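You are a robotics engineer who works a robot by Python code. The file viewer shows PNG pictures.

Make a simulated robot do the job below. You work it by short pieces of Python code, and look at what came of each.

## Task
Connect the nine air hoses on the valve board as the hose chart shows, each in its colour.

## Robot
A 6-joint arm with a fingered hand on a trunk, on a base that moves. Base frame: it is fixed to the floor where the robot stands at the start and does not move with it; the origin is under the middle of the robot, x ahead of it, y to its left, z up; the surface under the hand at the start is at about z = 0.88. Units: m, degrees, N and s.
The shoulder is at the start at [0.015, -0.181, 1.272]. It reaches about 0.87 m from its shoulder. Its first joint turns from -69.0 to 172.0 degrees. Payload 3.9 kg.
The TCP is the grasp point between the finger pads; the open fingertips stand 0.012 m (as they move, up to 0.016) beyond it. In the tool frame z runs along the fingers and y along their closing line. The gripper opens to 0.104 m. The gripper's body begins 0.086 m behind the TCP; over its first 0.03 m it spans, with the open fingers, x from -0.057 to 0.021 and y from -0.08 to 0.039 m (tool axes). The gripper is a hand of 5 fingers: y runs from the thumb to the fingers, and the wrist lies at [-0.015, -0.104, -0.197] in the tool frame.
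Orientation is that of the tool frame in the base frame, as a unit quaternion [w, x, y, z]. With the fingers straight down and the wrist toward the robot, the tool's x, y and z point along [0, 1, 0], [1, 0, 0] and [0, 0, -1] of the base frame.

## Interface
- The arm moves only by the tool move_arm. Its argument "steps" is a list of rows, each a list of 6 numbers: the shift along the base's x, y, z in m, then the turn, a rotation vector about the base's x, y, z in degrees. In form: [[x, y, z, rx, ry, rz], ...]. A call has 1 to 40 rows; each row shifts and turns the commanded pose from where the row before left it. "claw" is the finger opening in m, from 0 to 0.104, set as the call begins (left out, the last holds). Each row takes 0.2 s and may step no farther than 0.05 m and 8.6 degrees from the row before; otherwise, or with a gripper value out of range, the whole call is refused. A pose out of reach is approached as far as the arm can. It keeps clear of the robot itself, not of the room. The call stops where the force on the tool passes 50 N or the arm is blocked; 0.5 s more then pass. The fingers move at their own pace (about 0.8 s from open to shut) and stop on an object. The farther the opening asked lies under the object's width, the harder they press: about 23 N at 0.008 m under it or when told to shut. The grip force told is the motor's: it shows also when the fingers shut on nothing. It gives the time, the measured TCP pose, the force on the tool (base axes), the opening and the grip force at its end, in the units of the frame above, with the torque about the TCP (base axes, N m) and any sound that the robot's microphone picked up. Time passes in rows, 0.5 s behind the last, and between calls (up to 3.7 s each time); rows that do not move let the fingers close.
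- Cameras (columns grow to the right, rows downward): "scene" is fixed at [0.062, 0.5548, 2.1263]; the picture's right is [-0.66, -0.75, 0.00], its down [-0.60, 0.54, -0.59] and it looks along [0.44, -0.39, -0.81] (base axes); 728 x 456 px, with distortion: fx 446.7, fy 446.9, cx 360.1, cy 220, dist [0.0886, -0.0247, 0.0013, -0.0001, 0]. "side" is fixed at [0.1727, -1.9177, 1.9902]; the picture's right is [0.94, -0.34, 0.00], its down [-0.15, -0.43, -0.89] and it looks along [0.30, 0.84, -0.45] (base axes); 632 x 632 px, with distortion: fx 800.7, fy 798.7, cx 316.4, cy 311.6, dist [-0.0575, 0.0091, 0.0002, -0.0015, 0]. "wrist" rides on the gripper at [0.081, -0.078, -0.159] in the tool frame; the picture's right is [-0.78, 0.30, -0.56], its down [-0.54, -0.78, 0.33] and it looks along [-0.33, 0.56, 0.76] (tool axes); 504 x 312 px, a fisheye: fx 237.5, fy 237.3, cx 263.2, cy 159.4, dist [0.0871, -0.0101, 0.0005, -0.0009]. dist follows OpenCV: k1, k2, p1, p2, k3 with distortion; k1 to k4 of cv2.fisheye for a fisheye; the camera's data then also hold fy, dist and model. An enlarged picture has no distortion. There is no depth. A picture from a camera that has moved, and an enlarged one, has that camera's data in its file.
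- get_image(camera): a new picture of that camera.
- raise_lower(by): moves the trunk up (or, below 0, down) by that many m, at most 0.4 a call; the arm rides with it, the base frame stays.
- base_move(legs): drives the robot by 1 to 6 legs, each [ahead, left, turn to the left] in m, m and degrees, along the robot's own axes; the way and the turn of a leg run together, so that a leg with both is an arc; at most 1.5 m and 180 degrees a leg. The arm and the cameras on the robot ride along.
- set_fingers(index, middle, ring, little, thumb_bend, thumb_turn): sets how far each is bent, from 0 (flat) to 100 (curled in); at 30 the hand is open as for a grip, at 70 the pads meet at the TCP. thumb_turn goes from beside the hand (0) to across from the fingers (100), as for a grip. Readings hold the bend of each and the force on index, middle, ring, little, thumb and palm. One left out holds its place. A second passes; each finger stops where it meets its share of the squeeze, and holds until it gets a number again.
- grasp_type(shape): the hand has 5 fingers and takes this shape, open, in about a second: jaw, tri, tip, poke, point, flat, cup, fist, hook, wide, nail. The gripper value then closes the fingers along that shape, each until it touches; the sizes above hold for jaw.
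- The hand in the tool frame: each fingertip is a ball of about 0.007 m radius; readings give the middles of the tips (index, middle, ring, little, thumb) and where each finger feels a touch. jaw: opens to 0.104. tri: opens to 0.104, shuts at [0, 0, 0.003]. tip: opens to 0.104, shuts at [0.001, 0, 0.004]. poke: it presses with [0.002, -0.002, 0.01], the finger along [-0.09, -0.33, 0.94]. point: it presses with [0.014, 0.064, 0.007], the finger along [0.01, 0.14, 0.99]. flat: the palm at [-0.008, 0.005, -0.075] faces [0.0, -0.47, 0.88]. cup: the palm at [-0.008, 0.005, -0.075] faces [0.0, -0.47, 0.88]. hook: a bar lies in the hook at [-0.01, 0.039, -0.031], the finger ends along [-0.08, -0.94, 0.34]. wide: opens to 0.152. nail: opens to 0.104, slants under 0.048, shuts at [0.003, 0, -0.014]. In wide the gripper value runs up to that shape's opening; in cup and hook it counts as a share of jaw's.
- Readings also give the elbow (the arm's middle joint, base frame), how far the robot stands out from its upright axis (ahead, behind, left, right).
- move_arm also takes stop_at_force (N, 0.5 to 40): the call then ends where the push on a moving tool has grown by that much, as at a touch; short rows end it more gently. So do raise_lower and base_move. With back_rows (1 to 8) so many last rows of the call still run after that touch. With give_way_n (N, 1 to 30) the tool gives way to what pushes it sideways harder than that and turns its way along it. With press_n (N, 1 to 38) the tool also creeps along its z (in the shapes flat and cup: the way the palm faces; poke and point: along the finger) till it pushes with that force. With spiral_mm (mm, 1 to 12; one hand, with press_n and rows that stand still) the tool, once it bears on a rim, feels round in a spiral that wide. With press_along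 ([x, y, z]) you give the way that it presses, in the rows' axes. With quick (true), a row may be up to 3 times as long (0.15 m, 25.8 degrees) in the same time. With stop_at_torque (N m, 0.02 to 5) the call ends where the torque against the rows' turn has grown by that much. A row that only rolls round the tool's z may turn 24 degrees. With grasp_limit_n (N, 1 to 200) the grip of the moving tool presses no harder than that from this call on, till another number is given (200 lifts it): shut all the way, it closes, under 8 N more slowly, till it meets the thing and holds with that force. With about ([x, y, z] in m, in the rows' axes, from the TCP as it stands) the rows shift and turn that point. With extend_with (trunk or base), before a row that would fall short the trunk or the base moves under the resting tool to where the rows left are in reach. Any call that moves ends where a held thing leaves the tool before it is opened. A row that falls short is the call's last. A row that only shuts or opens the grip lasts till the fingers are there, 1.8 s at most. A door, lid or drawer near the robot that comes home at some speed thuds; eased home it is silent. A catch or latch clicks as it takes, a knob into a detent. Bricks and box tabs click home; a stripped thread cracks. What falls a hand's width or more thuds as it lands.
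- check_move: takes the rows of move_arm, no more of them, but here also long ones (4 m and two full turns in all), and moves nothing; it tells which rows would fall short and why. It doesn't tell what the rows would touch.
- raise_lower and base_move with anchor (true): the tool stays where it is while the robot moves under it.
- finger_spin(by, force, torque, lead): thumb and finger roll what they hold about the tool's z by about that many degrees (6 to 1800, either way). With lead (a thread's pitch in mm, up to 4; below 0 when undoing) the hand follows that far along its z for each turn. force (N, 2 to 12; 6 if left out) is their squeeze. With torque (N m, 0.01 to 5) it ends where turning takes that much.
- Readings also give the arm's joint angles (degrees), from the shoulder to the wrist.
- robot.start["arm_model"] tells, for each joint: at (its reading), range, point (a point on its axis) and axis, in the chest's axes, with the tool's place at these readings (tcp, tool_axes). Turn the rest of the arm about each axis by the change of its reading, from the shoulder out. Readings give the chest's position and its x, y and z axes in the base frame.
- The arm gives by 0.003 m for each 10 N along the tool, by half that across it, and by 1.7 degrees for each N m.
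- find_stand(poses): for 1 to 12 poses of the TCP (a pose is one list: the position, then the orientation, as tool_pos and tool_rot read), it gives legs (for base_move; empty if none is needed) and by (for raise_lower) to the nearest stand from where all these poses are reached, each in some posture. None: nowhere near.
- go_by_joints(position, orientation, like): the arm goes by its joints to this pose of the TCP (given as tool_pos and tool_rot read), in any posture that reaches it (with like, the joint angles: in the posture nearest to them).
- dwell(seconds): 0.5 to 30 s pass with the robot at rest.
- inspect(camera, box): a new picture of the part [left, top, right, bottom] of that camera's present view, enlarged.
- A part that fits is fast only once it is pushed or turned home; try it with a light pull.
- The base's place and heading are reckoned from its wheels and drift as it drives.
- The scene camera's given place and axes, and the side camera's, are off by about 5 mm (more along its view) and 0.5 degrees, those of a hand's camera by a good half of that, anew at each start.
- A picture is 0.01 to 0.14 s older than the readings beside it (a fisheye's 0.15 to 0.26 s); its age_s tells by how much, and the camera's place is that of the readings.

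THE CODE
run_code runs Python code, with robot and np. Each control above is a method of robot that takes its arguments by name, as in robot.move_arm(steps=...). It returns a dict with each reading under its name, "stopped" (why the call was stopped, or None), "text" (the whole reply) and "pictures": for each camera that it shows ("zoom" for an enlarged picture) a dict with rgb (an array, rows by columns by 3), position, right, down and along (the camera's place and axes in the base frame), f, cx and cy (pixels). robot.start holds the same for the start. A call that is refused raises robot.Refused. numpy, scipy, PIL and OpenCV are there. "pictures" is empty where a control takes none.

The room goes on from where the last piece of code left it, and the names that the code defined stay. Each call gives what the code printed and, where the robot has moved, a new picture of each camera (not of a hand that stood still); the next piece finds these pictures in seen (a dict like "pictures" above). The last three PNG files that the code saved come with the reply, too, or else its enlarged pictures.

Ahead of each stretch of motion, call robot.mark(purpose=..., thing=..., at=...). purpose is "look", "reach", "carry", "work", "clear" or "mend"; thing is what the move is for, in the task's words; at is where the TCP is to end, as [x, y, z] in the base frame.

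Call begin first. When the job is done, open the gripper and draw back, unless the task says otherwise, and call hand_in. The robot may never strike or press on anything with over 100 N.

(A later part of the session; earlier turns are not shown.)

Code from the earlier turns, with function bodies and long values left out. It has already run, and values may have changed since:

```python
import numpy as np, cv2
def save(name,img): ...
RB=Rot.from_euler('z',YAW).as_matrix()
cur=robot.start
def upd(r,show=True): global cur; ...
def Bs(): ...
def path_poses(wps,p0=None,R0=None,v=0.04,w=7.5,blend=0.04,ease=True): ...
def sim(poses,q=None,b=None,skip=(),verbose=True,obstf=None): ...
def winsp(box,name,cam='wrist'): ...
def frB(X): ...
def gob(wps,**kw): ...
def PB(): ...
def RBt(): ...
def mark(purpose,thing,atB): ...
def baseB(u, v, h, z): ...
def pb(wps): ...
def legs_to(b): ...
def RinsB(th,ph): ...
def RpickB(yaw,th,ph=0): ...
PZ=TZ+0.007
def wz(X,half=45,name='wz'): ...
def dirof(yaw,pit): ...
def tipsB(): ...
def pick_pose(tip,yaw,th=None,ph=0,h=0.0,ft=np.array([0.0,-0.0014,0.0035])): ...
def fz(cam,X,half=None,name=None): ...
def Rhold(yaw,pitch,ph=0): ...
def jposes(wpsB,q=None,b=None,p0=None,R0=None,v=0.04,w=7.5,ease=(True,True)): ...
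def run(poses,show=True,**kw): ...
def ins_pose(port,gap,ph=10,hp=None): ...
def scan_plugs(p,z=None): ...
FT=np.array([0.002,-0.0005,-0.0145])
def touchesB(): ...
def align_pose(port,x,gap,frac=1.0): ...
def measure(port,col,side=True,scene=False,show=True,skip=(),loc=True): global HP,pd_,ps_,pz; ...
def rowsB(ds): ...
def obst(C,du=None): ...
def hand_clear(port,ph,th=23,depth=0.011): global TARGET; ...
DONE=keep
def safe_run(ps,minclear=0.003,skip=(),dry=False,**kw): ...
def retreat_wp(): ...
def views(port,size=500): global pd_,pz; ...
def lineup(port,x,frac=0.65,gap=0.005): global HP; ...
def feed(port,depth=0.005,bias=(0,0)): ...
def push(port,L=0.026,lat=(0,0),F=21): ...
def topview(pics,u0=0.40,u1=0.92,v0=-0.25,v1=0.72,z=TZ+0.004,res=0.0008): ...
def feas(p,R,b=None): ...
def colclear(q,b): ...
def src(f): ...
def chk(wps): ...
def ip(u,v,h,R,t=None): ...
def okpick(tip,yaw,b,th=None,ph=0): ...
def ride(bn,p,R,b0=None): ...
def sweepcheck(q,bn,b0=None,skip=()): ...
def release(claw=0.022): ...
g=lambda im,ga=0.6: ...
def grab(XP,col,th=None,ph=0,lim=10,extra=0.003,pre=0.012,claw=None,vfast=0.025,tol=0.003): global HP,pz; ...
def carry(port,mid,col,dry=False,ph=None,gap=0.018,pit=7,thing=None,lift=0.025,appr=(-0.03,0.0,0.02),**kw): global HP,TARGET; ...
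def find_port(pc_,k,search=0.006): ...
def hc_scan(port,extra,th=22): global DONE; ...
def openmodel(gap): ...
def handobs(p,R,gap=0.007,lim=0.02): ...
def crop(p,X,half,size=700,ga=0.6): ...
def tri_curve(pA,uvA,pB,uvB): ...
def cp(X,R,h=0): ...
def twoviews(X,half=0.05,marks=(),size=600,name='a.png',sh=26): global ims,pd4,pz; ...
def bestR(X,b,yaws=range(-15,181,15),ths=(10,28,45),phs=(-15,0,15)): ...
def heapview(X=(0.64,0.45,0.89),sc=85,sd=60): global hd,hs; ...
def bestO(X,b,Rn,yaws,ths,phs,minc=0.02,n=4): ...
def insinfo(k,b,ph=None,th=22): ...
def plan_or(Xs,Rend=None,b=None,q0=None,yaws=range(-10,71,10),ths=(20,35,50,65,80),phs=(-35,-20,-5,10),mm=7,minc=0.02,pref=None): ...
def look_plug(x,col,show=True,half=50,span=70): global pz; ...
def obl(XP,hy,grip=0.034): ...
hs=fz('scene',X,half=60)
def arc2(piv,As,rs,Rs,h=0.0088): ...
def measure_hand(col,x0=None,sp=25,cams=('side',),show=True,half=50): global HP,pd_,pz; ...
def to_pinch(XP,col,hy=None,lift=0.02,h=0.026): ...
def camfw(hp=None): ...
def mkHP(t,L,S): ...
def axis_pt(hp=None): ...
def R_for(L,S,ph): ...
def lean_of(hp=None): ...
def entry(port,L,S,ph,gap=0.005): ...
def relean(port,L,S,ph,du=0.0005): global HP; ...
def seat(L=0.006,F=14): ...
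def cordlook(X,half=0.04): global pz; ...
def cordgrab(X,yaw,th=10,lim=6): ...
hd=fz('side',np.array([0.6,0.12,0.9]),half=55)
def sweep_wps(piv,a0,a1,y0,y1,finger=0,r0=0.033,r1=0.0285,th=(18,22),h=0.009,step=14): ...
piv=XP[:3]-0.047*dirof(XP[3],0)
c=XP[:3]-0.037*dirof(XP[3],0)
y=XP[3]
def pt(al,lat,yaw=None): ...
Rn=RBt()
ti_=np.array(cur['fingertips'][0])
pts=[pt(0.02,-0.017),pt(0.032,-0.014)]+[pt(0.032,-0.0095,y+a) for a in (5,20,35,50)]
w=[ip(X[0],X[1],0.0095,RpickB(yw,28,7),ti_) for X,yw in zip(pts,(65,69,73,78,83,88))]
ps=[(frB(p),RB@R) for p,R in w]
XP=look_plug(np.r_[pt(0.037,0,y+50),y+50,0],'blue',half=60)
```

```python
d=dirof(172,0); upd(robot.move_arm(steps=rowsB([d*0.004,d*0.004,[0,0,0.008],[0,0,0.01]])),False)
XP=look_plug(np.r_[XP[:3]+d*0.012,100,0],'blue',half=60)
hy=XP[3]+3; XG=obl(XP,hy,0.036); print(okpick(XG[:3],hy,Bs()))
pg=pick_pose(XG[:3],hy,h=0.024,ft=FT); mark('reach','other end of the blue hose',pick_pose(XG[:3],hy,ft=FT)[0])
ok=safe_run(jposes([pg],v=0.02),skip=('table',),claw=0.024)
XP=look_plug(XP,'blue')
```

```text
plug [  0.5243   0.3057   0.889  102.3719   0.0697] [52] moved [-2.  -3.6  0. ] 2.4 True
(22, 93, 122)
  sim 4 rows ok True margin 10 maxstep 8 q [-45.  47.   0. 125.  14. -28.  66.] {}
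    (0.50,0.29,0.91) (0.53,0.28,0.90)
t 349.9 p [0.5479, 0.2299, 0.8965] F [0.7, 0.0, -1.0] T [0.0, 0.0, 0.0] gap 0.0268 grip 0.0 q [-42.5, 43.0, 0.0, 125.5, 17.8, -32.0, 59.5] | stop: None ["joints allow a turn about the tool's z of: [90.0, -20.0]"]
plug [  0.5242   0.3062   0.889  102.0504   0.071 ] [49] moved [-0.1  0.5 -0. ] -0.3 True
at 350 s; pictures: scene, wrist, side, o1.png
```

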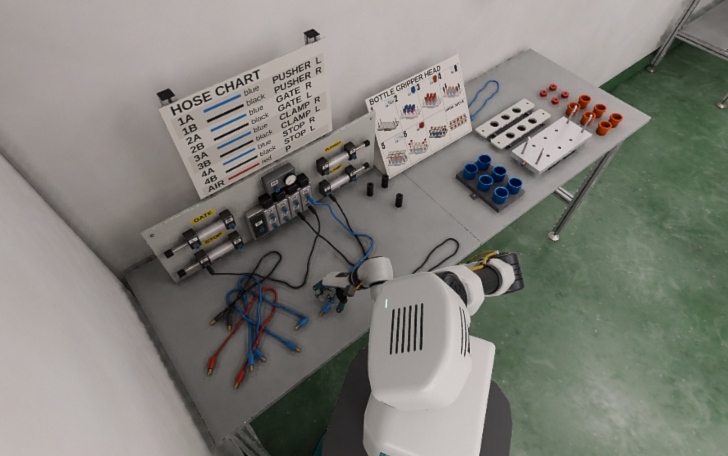

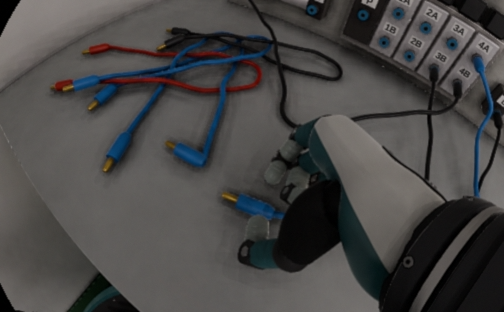

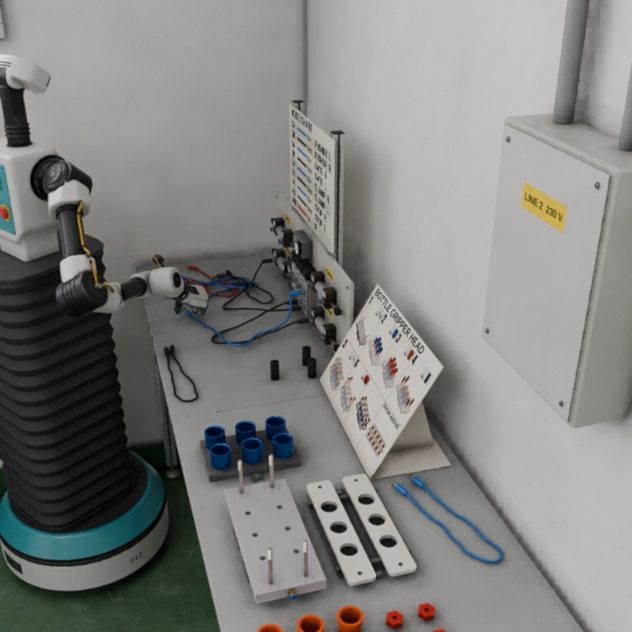

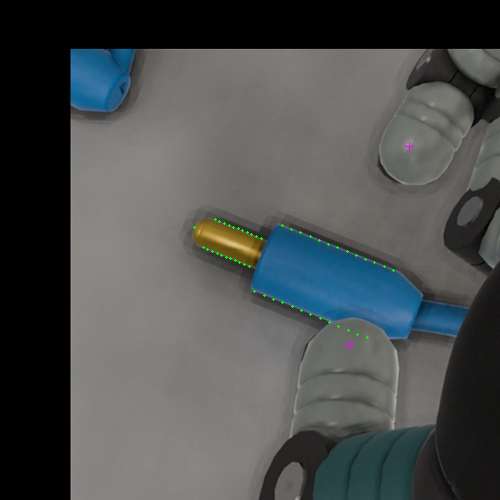

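```python
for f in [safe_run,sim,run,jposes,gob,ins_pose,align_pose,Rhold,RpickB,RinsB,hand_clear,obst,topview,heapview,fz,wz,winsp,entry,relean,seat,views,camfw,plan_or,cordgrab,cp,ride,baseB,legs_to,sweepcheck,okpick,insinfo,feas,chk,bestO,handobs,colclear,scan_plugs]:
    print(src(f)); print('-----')
from PIL import Image
a=robot.get_image(camera='scene')['pictures']['scene']; b=robot.get_image(camera='side')['pictures']['side']; c=robot.get_image(camera='wrist')['pictures']['wrist']
Image.fromarray(a['rgb']).resize((1456,912),Image.LANCZOS).save('o1.png'); Image.fromarray(b['rgb']).resize((948,948)).save('o2.png'); Image.fromarray(c['rgb']).resize((1008,624)).save('o3.png')
```

```text
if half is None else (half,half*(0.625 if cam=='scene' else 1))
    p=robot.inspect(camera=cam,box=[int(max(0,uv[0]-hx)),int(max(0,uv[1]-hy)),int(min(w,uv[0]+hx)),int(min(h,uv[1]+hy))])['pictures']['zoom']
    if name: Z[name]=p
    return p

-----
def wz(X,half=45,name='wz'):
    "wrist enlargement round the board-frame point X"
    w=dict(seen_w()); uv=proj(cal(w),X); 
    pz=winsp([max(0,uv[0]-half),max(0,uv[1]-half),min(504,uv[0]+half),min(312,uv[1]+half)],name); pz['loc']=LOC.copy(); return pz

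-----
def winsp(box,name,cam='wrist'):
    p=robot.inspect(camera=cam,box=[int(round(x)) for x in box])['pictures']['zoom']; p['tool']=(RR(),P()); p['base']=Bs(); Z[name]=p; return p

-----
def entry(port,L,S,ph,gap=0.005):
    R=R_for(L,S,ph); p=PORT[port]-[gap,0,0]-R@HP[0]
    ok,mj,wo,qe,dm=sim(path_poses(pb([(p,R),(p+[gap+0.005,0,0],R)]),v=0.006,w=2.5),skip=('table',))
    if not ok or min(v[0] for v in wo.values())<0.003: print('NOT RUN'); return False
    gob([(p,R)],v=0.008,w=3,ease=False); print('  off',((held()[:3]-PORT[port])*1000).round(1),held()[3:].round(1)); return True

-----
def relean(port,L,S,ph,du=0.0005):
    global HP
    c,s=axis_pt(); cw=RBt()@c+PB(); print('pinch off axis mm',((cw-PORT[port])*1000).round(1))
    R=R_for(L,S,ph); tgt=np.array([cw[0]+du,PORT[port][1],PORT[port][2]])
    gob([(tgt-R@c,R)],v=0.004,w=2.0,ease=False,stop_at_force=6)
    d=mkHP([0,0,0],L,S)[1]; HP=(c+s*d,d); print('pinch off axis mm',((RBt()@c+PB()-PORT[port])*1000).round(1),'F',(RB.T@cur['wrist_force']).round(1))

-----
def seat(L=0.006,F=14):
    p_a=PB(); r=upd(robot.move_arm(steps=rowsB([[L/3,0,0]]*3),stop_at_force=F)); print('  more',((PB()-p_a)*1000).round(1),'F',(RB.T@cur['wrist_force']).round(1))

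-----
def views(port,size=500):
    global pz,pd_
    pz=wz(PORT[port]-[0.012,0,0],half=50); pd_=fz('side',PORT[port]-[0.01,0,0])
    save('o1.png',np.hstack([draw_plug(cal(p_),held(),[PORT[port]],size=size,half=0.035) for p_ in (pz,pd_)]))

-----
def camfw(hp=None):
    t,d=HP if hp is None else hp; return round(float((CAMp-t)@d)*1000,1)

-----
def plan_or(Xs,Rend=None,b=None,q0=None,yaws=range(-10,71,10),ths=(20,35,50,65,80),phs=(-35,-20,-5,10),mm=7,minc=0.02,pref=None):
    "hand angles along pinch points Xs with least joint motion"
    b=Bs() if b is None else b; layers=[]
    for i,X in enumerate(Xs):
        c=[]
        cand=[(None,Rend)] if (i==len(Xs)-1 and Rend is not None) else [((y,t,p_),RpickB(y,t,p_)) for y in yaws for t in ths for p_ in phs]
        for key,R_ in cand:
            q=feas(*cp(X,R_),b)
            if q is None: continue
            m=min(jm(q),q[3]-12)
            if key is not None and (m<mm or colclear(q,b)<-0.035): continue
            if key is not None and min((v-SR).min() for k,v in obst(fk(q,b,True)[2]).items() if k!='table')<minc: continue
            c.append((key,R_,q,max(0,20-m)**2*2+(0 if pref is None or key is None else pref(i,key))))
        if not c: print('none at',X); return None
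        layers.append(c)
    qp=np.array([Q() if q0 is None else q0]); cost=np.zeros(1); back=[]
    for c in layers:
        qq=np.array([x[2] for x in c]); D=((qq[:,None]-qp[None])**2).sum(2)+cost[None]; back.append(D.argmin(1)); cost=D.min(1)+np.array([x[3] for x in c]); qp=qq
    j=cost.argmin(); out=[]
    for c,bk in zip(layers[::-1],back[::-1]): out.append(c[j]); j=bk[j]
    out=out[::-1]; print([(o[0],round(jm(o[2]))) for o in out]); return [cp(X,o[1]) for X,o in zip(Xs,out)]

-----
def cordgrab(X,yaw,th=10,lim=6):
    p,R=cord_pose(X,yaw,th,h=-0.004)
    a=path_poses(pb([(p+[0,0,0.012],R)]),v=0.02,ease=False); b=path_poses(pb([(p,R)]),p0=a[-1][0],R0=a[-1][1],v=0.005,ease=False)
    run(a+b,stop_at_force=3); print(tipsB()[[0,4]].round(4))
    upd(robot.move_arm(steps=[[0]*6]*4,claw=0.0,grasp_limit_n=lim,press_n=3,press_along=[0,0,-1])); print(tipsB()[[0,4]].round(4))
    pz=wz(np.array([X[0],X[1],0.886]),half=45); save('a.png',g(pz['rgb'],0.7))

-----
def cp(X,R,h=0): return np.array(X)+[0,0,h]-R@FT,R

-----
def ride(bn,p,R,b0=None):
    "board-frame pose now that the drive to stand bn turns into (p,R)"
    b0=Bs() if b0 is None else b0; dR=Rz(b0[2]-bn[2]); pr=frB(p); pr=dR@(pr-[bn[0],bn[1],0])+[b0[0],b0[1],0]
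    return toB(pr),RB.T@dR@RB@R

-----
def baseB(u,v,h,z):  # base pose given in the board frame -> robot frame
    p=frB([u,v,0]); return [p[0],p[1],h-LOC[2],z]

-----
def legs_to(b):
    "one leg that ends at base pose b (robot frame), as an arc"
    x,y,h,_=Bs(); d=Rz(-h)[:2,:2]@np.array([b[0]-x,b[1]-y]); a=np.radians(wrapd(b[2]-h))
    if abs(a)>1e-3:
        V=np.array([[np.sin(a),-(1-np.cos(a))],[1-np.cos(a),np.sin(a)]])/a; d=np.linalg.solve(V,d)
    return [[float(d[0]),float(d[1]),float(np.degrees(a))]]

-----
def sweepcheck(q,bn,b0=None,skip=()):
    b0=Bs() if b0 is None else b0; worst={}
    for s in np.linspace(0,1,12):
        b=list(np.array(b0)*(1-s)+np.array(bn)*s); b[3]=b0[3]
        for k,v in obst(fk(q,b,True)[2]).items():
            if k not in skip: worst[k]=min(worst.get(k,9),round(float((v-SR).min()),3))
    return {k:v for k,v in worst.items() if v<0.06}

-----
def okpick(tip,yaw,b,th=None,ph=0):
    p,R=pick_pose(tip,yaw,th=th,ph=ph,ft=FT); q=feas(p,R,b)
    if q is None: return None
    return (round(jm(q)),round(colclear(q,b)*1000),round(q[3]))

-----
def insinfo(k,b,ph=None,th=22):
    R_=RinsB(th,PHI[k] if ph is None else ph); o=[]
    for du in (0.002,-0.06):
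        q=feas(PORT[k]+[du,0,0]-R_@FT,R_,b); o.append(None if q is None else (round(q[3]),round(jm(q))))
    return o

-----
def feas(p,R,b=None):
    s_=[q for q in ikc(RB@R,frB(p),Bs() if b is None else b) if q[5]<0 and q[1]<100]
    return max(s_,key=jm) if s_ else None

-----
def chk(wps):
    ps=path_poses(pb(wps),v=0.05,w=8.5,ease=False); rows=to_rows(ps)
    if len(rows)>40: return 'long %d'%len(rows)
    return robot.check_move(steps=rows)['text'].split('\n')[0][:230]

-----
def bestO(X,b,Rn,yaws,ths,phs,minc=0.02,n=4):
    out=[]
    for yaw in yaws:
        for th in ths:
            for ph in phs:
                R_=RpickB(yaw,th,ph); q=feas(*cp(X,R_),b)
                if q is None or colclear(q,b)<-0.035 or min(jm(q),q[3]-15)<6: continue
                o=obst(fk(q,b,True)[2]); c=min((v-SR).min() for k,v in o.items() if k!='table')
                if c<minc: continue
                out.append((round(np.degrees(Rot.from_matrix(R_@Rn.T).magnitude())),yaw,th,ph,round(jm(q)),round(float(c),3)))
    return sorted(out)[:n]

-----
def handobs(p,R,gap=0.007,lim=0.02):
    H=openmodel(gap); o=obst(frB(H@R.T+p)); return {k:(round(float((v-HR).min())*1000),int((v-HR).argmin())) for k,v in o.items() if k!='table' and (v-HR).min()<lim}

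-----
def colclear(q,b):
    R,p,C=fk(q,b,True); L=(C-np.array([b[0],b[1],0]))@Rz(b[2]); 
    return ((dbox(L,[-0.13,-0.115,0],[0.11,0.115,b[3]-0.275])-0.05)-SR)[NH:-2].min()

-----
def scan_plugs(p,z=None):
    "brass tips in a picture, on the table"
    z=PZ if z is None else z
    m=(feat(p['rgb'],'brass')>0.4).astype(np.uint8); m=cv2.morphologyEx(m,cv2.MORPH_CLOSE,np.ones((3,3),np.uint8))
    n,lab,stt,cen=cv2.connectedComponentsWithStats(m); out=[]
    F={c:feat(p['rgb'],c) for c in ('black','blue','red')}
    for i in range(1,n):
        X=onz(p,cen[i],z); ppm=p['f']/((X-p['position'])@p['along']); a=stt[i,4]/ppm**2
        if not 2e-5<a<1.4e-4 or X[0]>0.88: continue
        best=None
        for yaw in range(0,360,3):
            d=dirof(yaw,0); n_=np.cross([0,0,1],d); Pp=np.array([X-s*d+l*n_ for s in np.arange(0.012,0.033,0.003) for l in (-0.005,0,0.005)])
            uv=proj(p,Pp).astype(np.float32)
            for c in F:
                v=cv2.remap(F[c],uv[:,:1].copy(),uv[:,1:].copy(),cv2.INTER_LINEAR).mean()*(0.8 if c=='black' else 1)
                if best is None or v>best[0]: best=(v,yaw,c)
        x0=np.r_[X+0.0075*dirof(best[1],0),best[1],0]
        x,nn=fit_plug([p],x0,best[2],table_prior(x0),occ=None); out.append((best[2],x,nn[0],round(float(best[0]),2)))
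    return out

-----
at 350 s; pictures: o1.png, o2.png, o3.png
```

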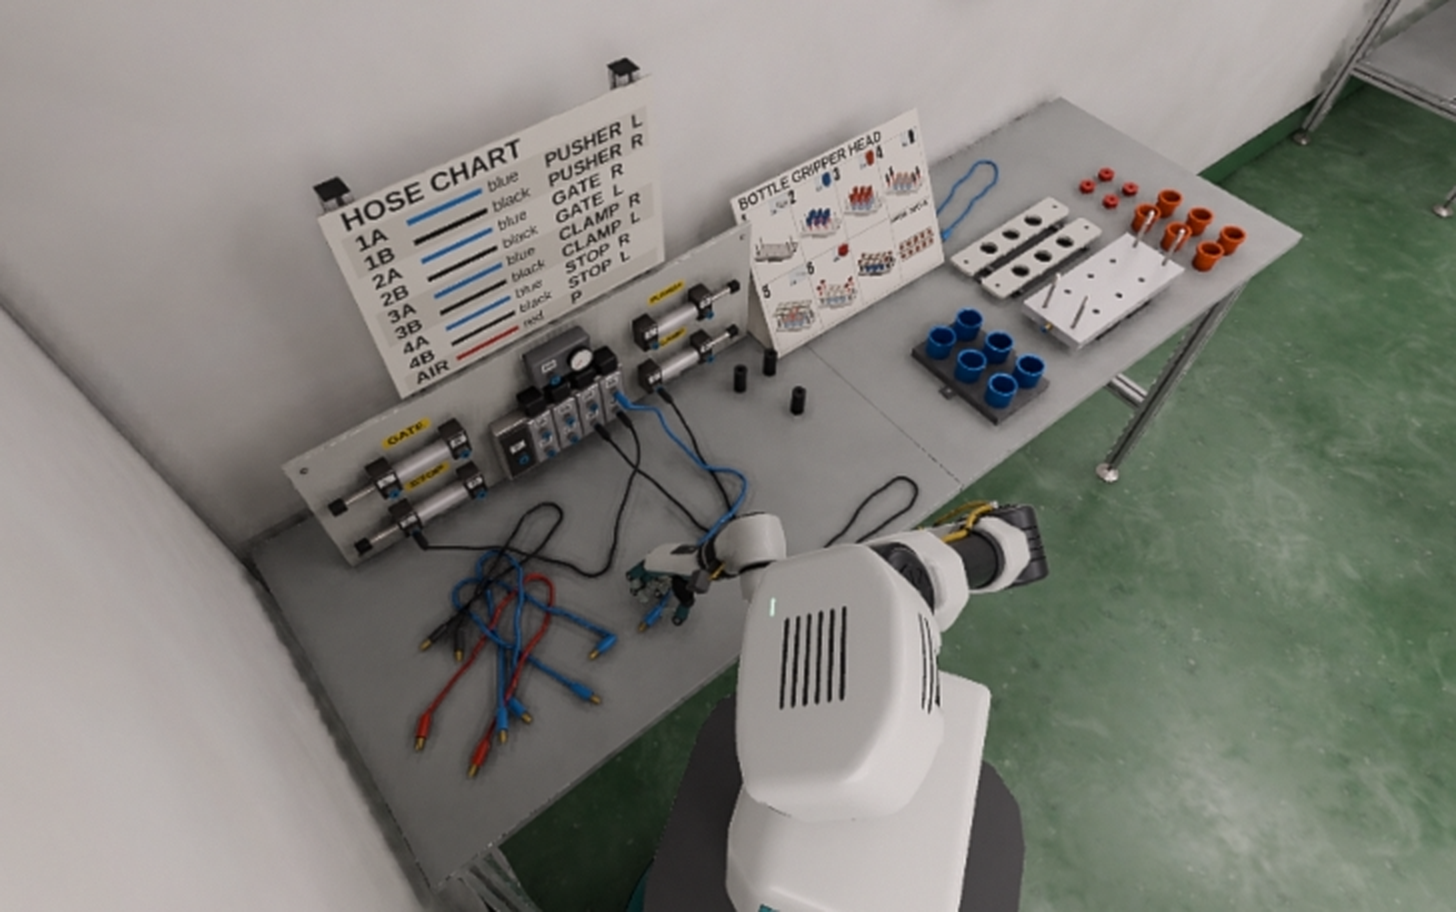

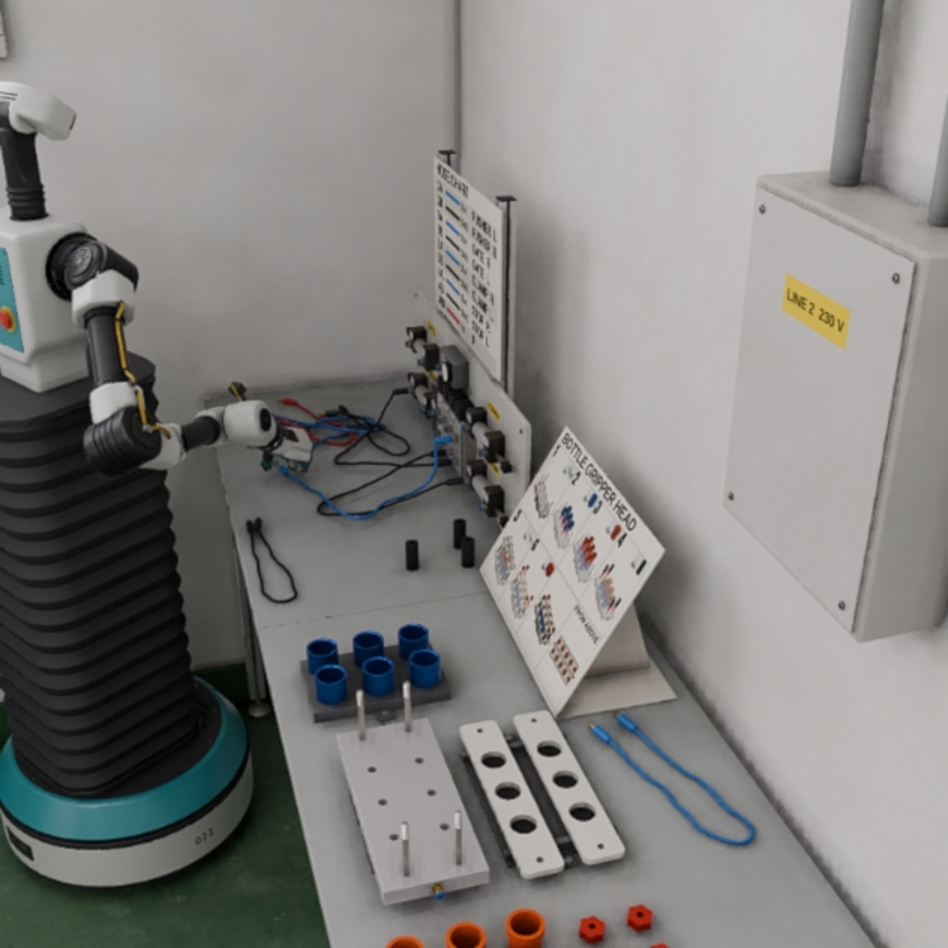

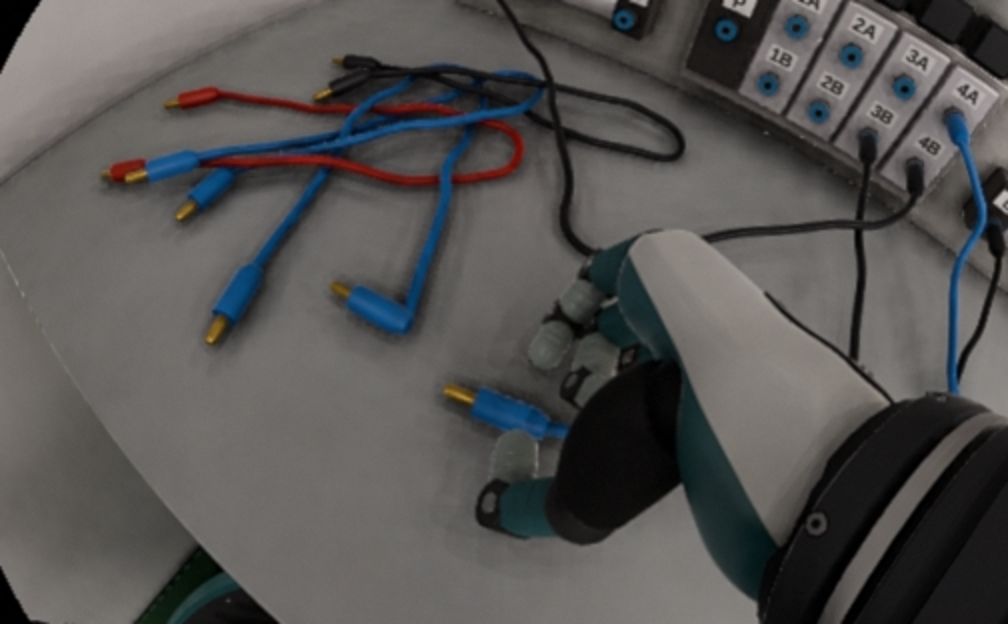

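```python
xg=obl(XP,104,0.036); pp,RRp=pick_pose(xg[:3],xg[3],h=0,ft=FT)
mark('reach','free end of the blue hose from 4A',pp)
print(grab(xg,'blue',extra=0.004)); print(camfw())
```

```text
t 351.8 p [0.546, 0.2292, 0.8748] F [-0.6, 0.2, 1.7] T [-0.02, 0.01, -0.01] gap 0.0234 grip 0.0 q [-40.0, 36.7, 0.0, 122.8, 19.6, -33.5, 52.8] | stop: stopped in row 5: the force on the tool changed by as much as was asked; the commanded pose now lies on the row's line, as far along as the tool got ["joints allow a turn about the tool's z of: [90.0, -20.0]", "stopped in row 5: the force on the tool changed by as much as was asked; the commanded pose now lies on the row's line, as far along as the tool got"]
  down: err [ 0.4 -0.8  1.8] tips z [0.8907 0.8913] []
t 354.1 p [0.5452, 0.2313, 0.874] F [0.5, 0.7, 2.7] T [-0.02, 0.02, 0.01] gap 0.0076 grip 10.0 q [-39.9, 36.4, 0.0, 122.7, 19.7, -33.4, 52.3] | stop: None ['mean force: [0.77, -0.16, 2.51]', 'touch: [[0.003, 0.0056, -0.0136], -, -, -, [0.0047, -0.0081, -0.0126]]', "joints allow a turn about the tool's z of: [90.0, -20.0]"]
  closed [array([0.5368, 0.275 , 0.8896]), None, None, None, array([0.523 , 0.2735, 0.8895])] [11.1, 0.0, 0.1, 0.1, 9.7, 0.0]
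in hand: tip [ 0.0322 -0.006   0.0027] lean 28.0 skew -6.0 grip@32.7 mm, axis beyond contacts 0.6 mm, lateral -1.3
True
-25.3
at 354 s; pictures: scene, wrist, side, o1.png
```

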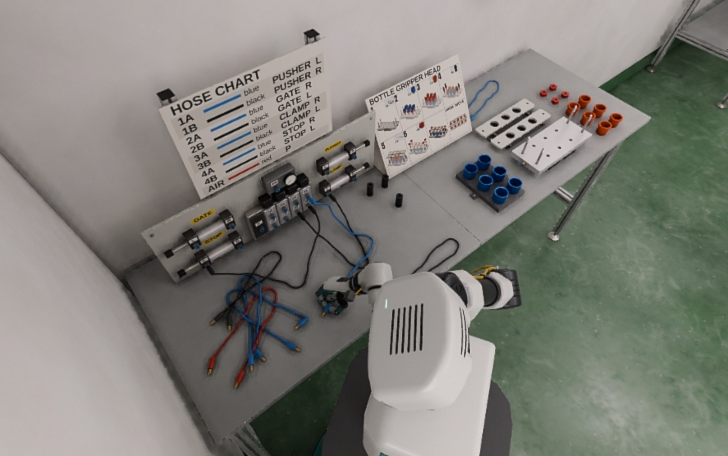

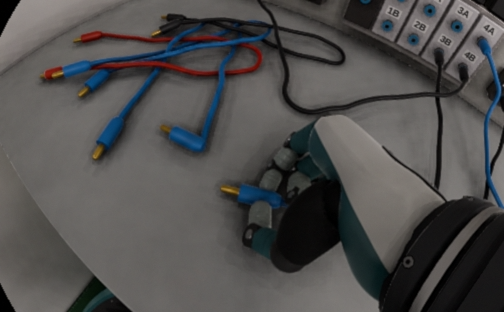

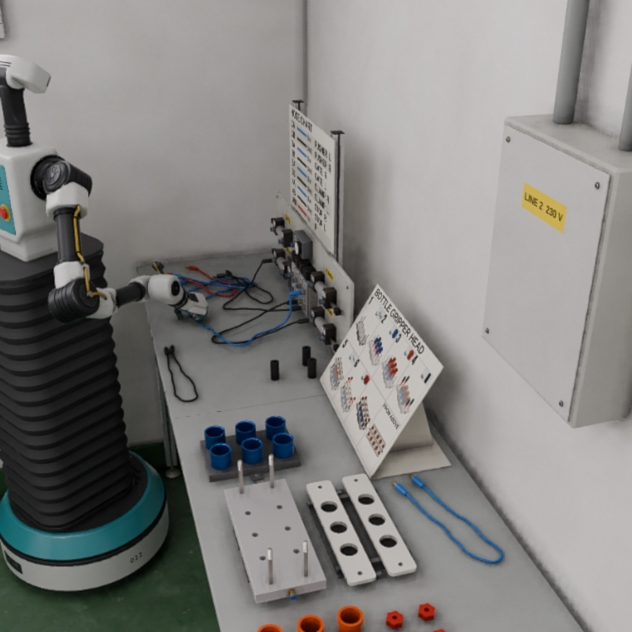

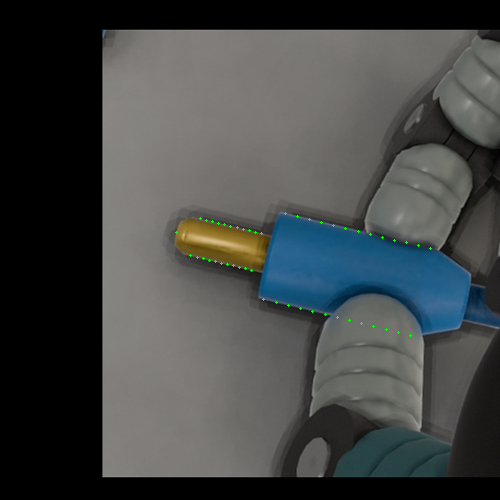

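```python
mid=[(np.array([0.59,0.27,0.955]),Rhold(75,0,3)),(np.array([0.67,0.33,0.975]),Rhold(35,0,8))]
carry('STOP R',mid,'blue',dry=True)
```

```text
final q [ 47.   4.   0.  42. -25. -89. 136.]
  sim 20 rows ok True margin 12 maxstep 11 q [ 39.   2.   0.  58. -26. -96. 134.] {'board': (0.047, 19, 28), 'chart': (0.05, 19, 28), 'cyl': (0.039, 19, 28), 'ports': (0.059, 19, 17)}
    (0.53,0.28,0.91) (0.57,0.28,0.94) (0.63,0.25,0.97) (0.65,0.29,0.97) (0.71,0.35,0.98) (0.74,0.37,0.96) (0.79,0.38,0.93)
NOT RUN True {} every row is in reach
at 354 s; pictures: scene, wrist, side
```

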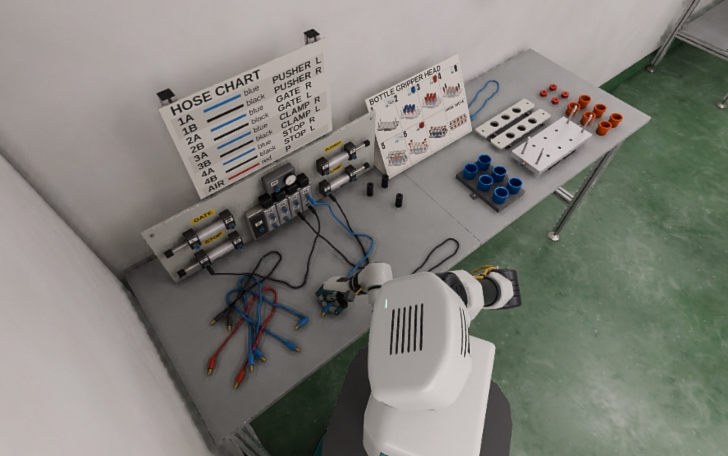

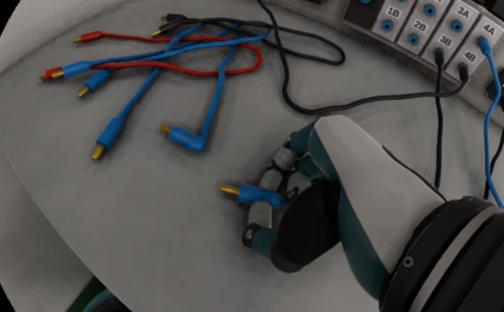

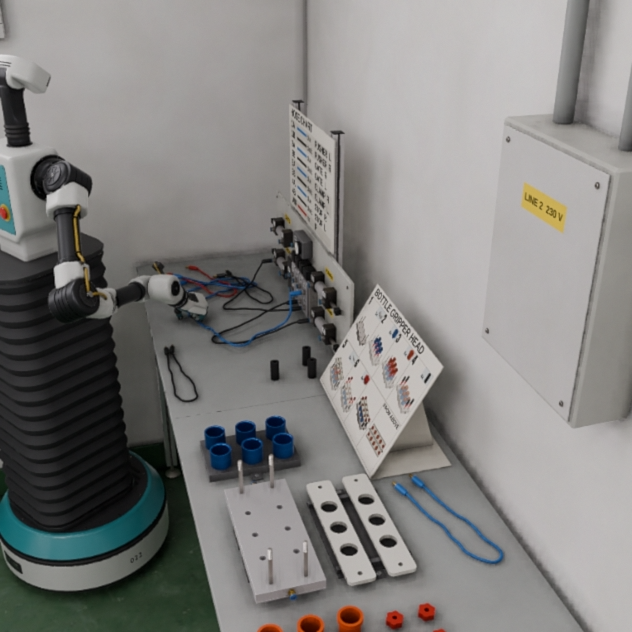

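```python
if carry('STOP R',mid,'blue'):
    x2=measure('STOP R','blue')
```

```text
final q [ 47.   4.   0.  42. -25. -89. 136.]
  sim 20 rows ok True margin 12 maxstep 11 q [ 39.   2.   0.  58. -26. -96. 134.] {'board': (0.047, 19, 28), 'chart': (0.05, 19, 28), 'cyl': (0.039, 19, 28), 'ports': (0.059, 19, 17)}
    (0.53,0.28,0.91) (0.57,0.28,0.94) (0.63,0.25,0.97) (0.65,0.29,0.97) (0.71,0.35,0.98) (0.74,0.37,0.96) (0.79,0.38,0.93)
t 359.2 p [0.8124, 0.3143, 0.924] F [-0.1, 0.0, -0.2] T [0.02, -0.03, 0.04] gap 0.0072 grip 9.8 q [38.8, 1.3, 0.0, 55.2, -27.3, -95.7, 134.8] | stop: None ['touch: [[0.0035, 0.0051, -0.0141], -, -, -, [0.0039, -0.0074, -0.0139]]', "joints allow a turn about the tool's z of: [40.0, -290.0]"]
loc shift [ 2.5 -0.  -1.1] -0.05 [('STOP R', np.float64(0.5)), ('STOP R', np.float64(0.3)), ('GATE R', np.float64(0.1)), ('P', np.float64(0.1)), ('1B', np.float64(0.2))]
tri [0.4 0.1 1.3] 0.6
in hand: tip [ 0.0329 -0.0064  0.0019] lean 22.3 skew -8.5 grip@33.5 mm, axis beyond contacts 3.6 mm, lateral -0.3
tip-port mm [-15.3   1.4  -4.7] yaw 2.5 pitch -1.1 [41, 34]
at 360 s; pictures: scene, wrist, side, o1.png
```

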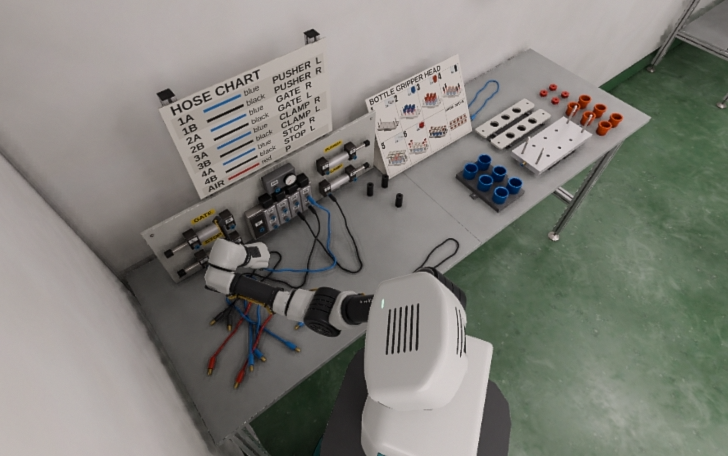

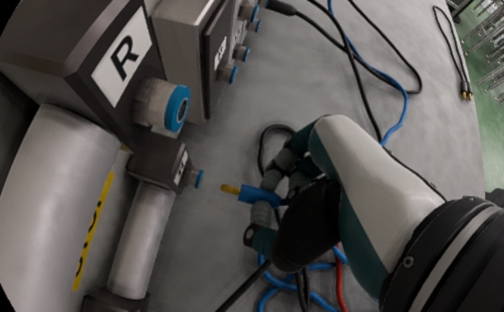

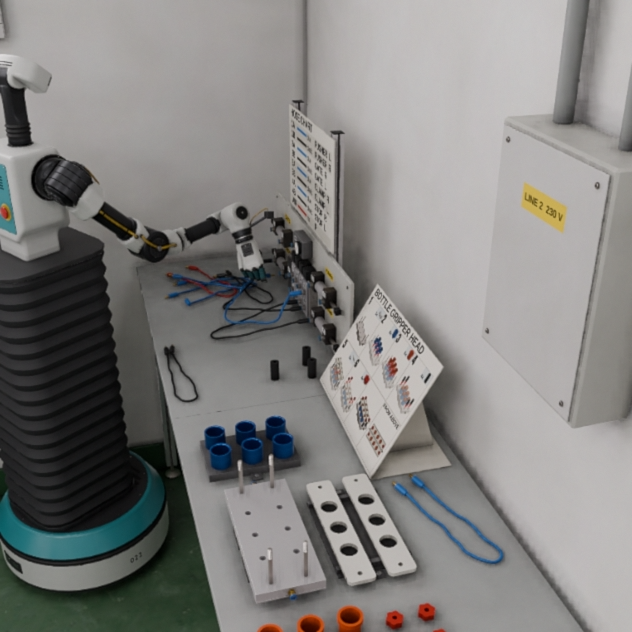

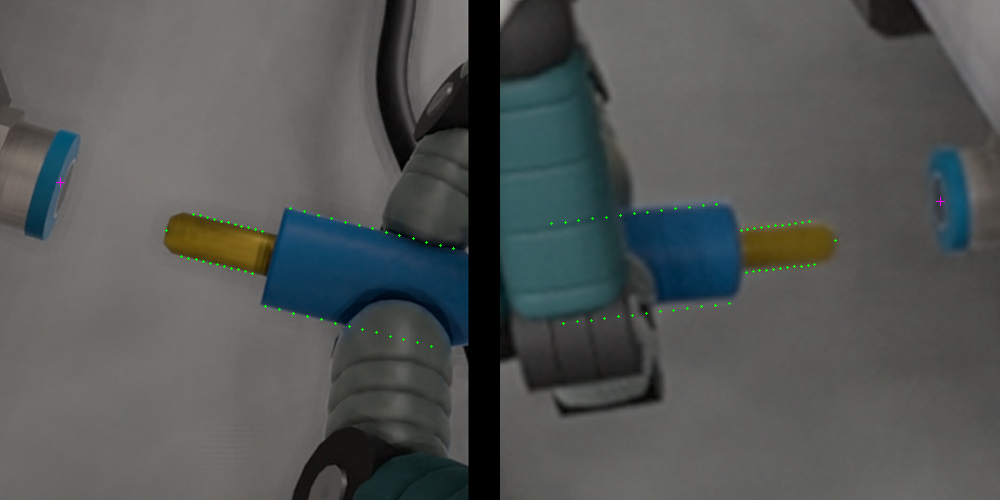

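```python
mark('work','push the blue hose end into STOP R',PB()+[0.035,0,0])
if lineup('STOP R',x2):
    feed('STOP R'); views('STOP R')
```

```text
sim 9 rows ok True margin 19 maxstep 3 q [ 49.   4.   0.  40. -26. -89. 138.] {'board': (0.003, 8, 28), 'chart': (0.009, 8, 28), 'valve': (0.026, 8, 17), 'cyl': (0.012, 8, 15), 'ports': (0.017, 8, 3)}
t 361.1 p [0.8237, 0.3124, 0.9279] F [0.1, -0.3, -0.7] T [-0.04, 0.06, 0.03] gap 0.0072 grip 10.3 q [41.0, 1.9, 0.0, 52.1, -27.1, -94.7, 136.6] | stop: None ['touch: [[0.0028, 0.005, -0.0134], -, -, -, [0.0037, -0.0082, -0.0132]]', "joints allow a turn about the tool's z of: [40.0, -290.0]"]
  off [-4.1 -0.5 -0.2]
t 362.3 p [0.8325, 0.3121, 0.9285] F [-2.1, 0.1, -0.2] T [0.0, -0.04, 0.04] gap 0.0072 grip 9.4 q [43.0, 2.3, 0.0, 48.2, -26.7, -93.0, 137.1] | stop: None ['touch: [[0.0019, 0.0054, -0.0128], -, -, -, [0.0038, -0.0077, -0.0118]]', "joints allow a turn about the tool's z of: [40.0, -260.0]"]
  fed [ 4.7 -0.1  0.3] F [-2.1 -0.1 -0.2] [9.8, 0.0, 0.0, 0.0, 9.7, 0.0]
at 362 s; pictures: scene, wrist, side, o1.png
```

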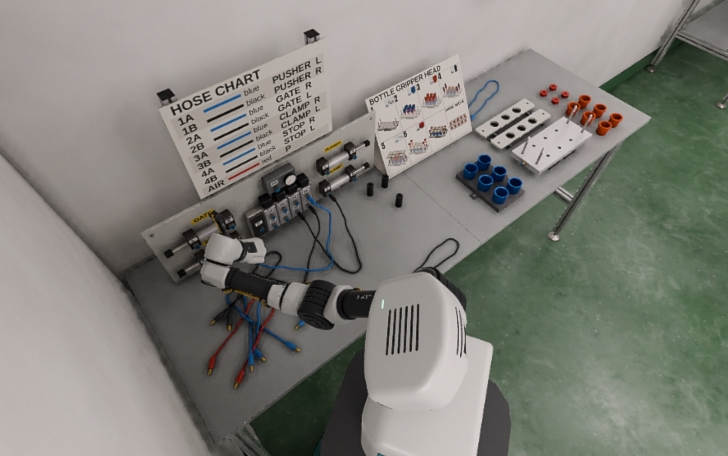

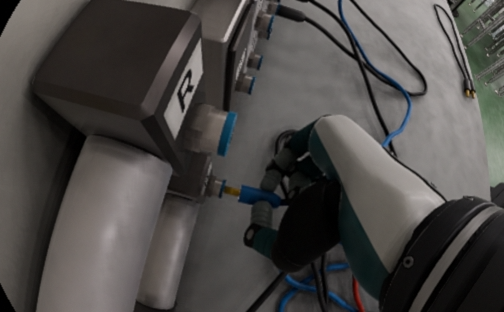

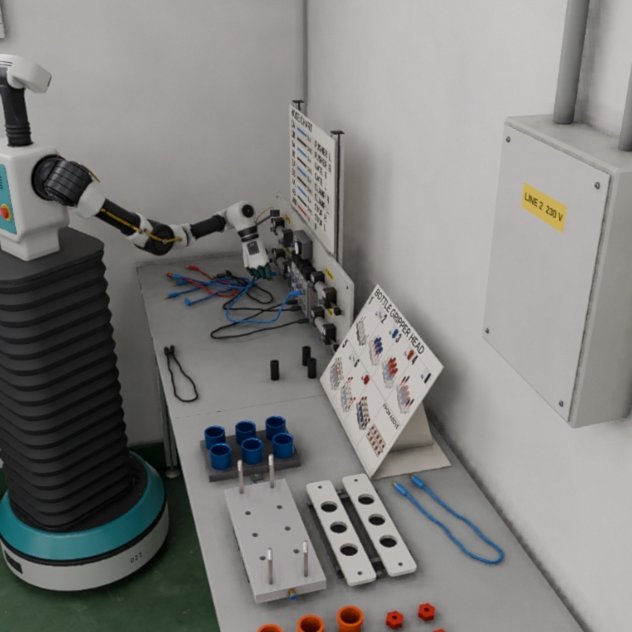

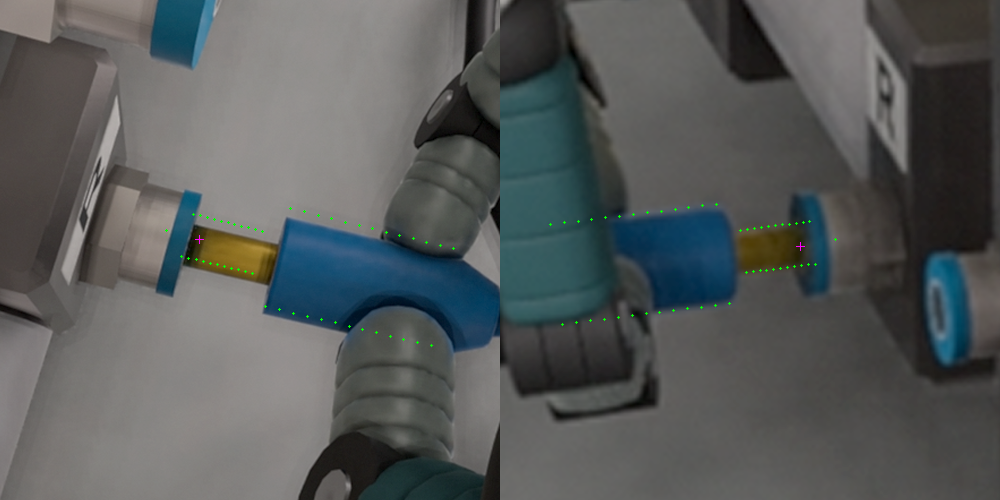

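```python
ok=push('STOP R',L=0.021); print(ok); views('STOP R')
```

```text
t 364.2 p [0.8449, 0.3119, 0.9274] F [-14.4, 3.4, 0.1] T [-0.09, -0.15, 0.02] gap 0.0062 grip 22.4 q [47.3, 3.1, 0.0, 39.8, -26.1, -89.3, 138.1] | stop: None ['touch: [[0.001, 0.0047, -0.0106], -, -, -, [0.0036, -0.0077, -0.0107]]', "joints allow a turn about the tool's z of: [20.0, -230.0]", 'heard: snap']
  pushed [12.4  0.8 -1.1] F [-14.6   2.3   0.1] [20.6, 0.0, 0.0, 0.0, 21.2, 0.0]
True
at 364 s; pictures: scene, wrist, side, o1.png
```

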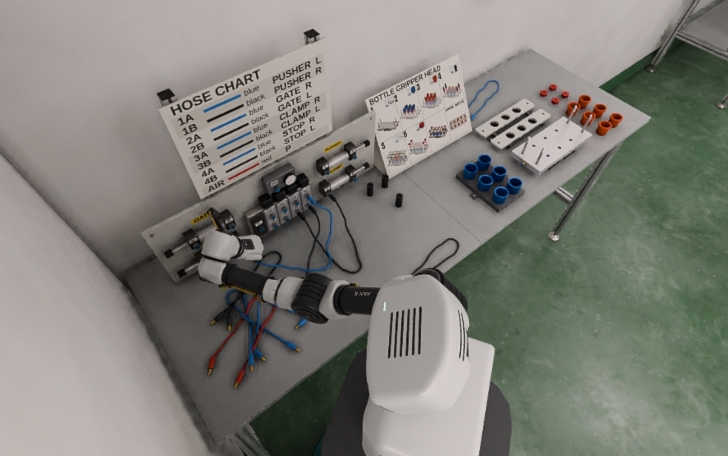

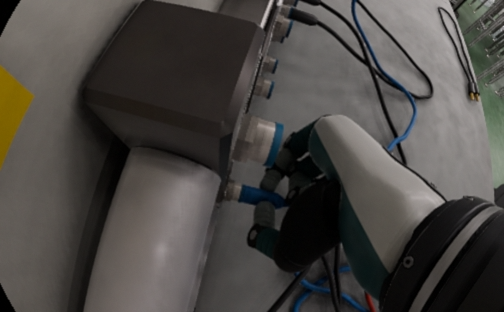

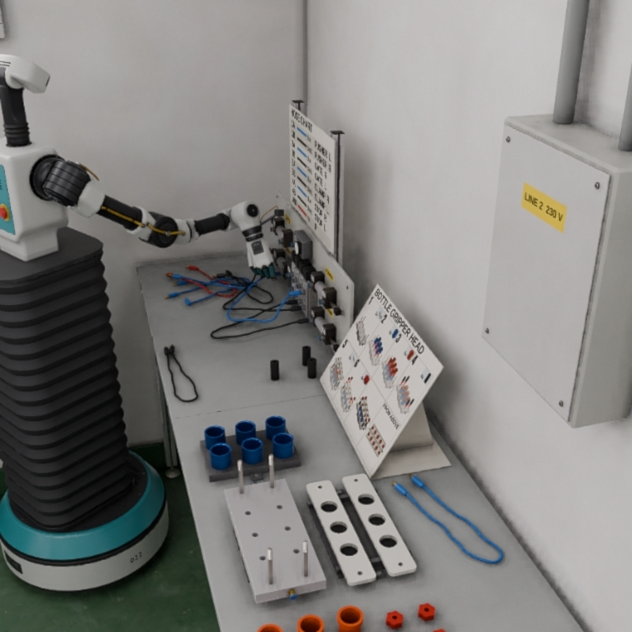

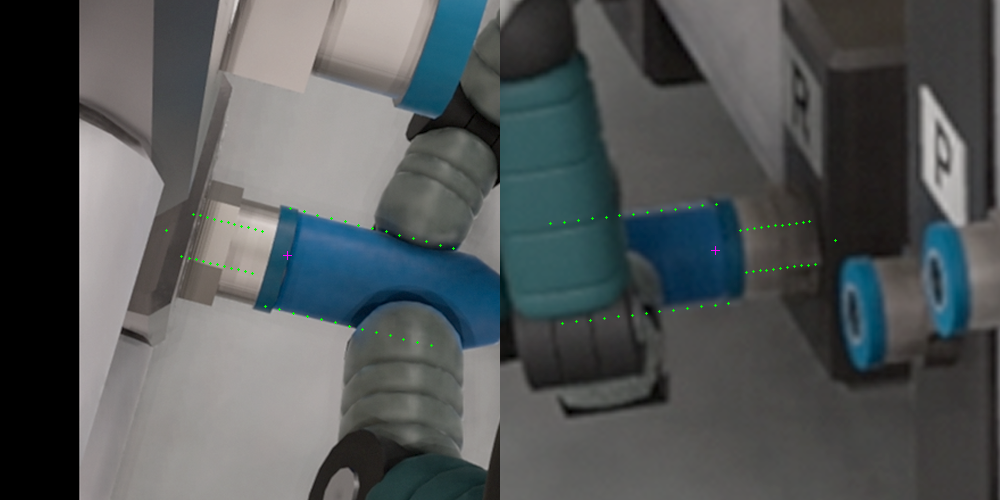

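```python
DONE.add('STOP R'); TARGET=None; release()
safe_run(path_poses(pb(retreat_wp()),v=0.015,w=6),skip=('plugs',))
heapview()
```

```text
t 365.7 p [0.8487, 0.3116, 0.9289] F [-0.3, 0.7, 0.0] T [0.02, -0.01, 0.0] gap 0.0223 grip 0.1 q [46.8, 3.0, 0.0, 41.3, -26.4, -90.0, 138.0] | stop: None ["joints allow a turn about the tool's z of: [30.0, -240.0]"]
  sim 5 rows ok True margin 11 maxstep 6 q [  39.    3.    0.   65.  -27. -104.  132.] {'board': (0.013, 0, 28), 'chart': (0.015, 0, 28), 'valve': (0.035, 0, 17), 'cyl': (0.021, 0, 15), 'ports': (0.026, 0, 3)}
    (0.82,0.38,0.95) (0.79,0.37,0.97)
t 368.0 p [0.8104, 0.3064, 0.9663] F [-0.9, 0.8, 0.2] T [-0.02, 0.04, 0.0] gap 0.0221 grip 0.0 q [38.9, 2.0, 0.0, 62.8, -27.5, -102.5, 132.6] | stop: None ["joints allow a turn about the tool's z of: [40.0, -290.0]"]
at 368 s; pictures: scene, wrist, side, a.png, b.png
```

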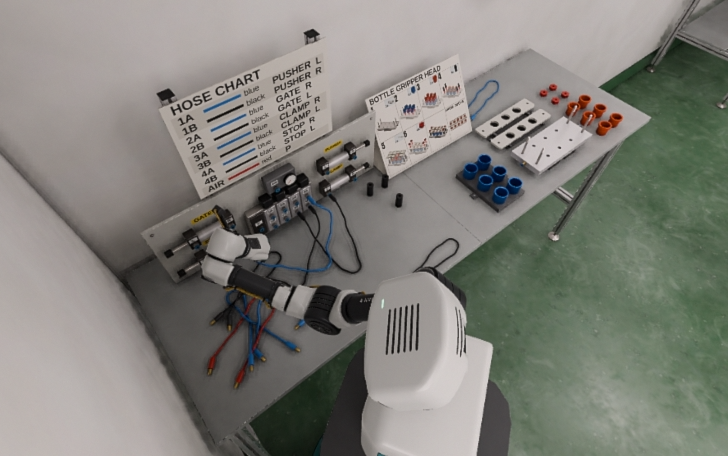

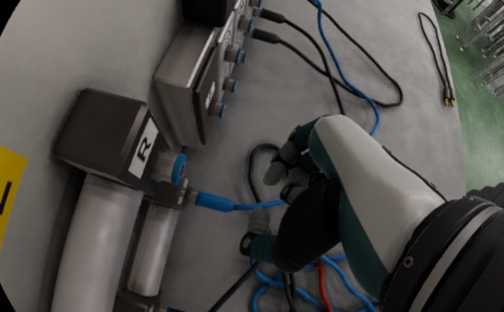

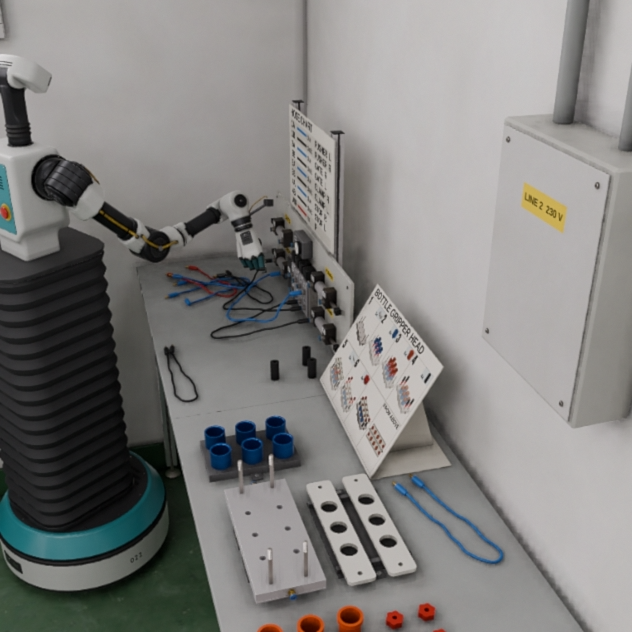

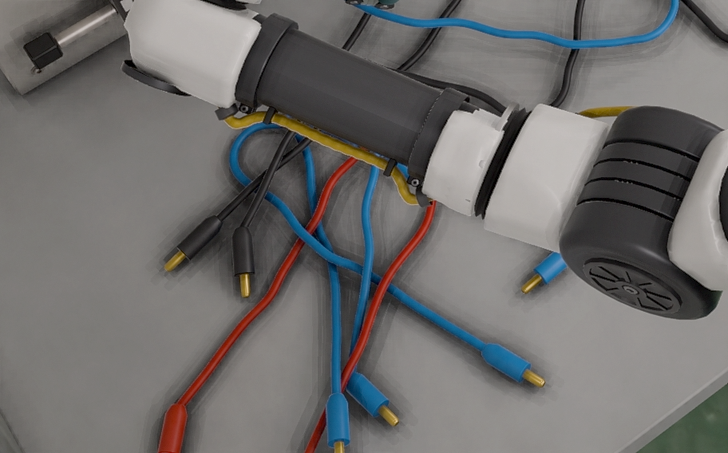

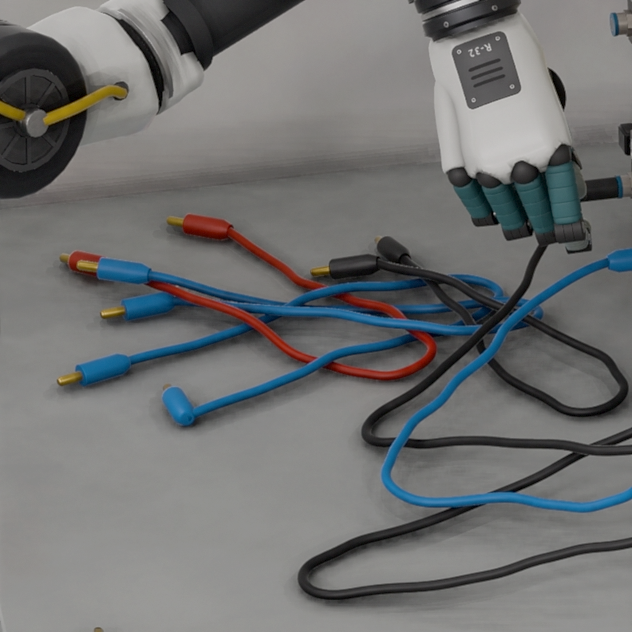

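```python
hd2=fz('side',np.array([0.72,0.45,0.89]),half=30); save('a.png',g(hd2['rgb'],0.7))
pw=winsp([215,225,365,312],'w1'); save('b.png',g(pw['rgb'],0.7))
hs2=fz('scene',np.array([0.68,0.55,0.89]),half=45)
for c_,x_,n_,s_ in scan_plugs(hs): print(c_,x_.round(3),n_,s_)
save('c.png',topview([hd],v0=0.0))
```

```text
black [ 0.743  0.528  0.889 99.973 -0.   ] 34 0.78
black [  0.69    0.498   0.889 151.756  -0.   ] 19 0.78
blue [ 0.57   0.357  0.889 92.498  0.014] 48 0.7
black [  0.677   0.503   0.889 106.418   0.002] 16 0.65
black [  0.673   0.514   0.889 289.689   0.   ] 19 0.57
blue [  0.509   0.385   0.889 198.527   0.017] 55 0.99
blue [  0.551   0.471   0.889 188.067   0.013] 52 0.98
blue [  0.561   0.51    0.889 148.202   0.   ] 33 0.98
at 368 s; pictures: a.png, b.png, c.png
```

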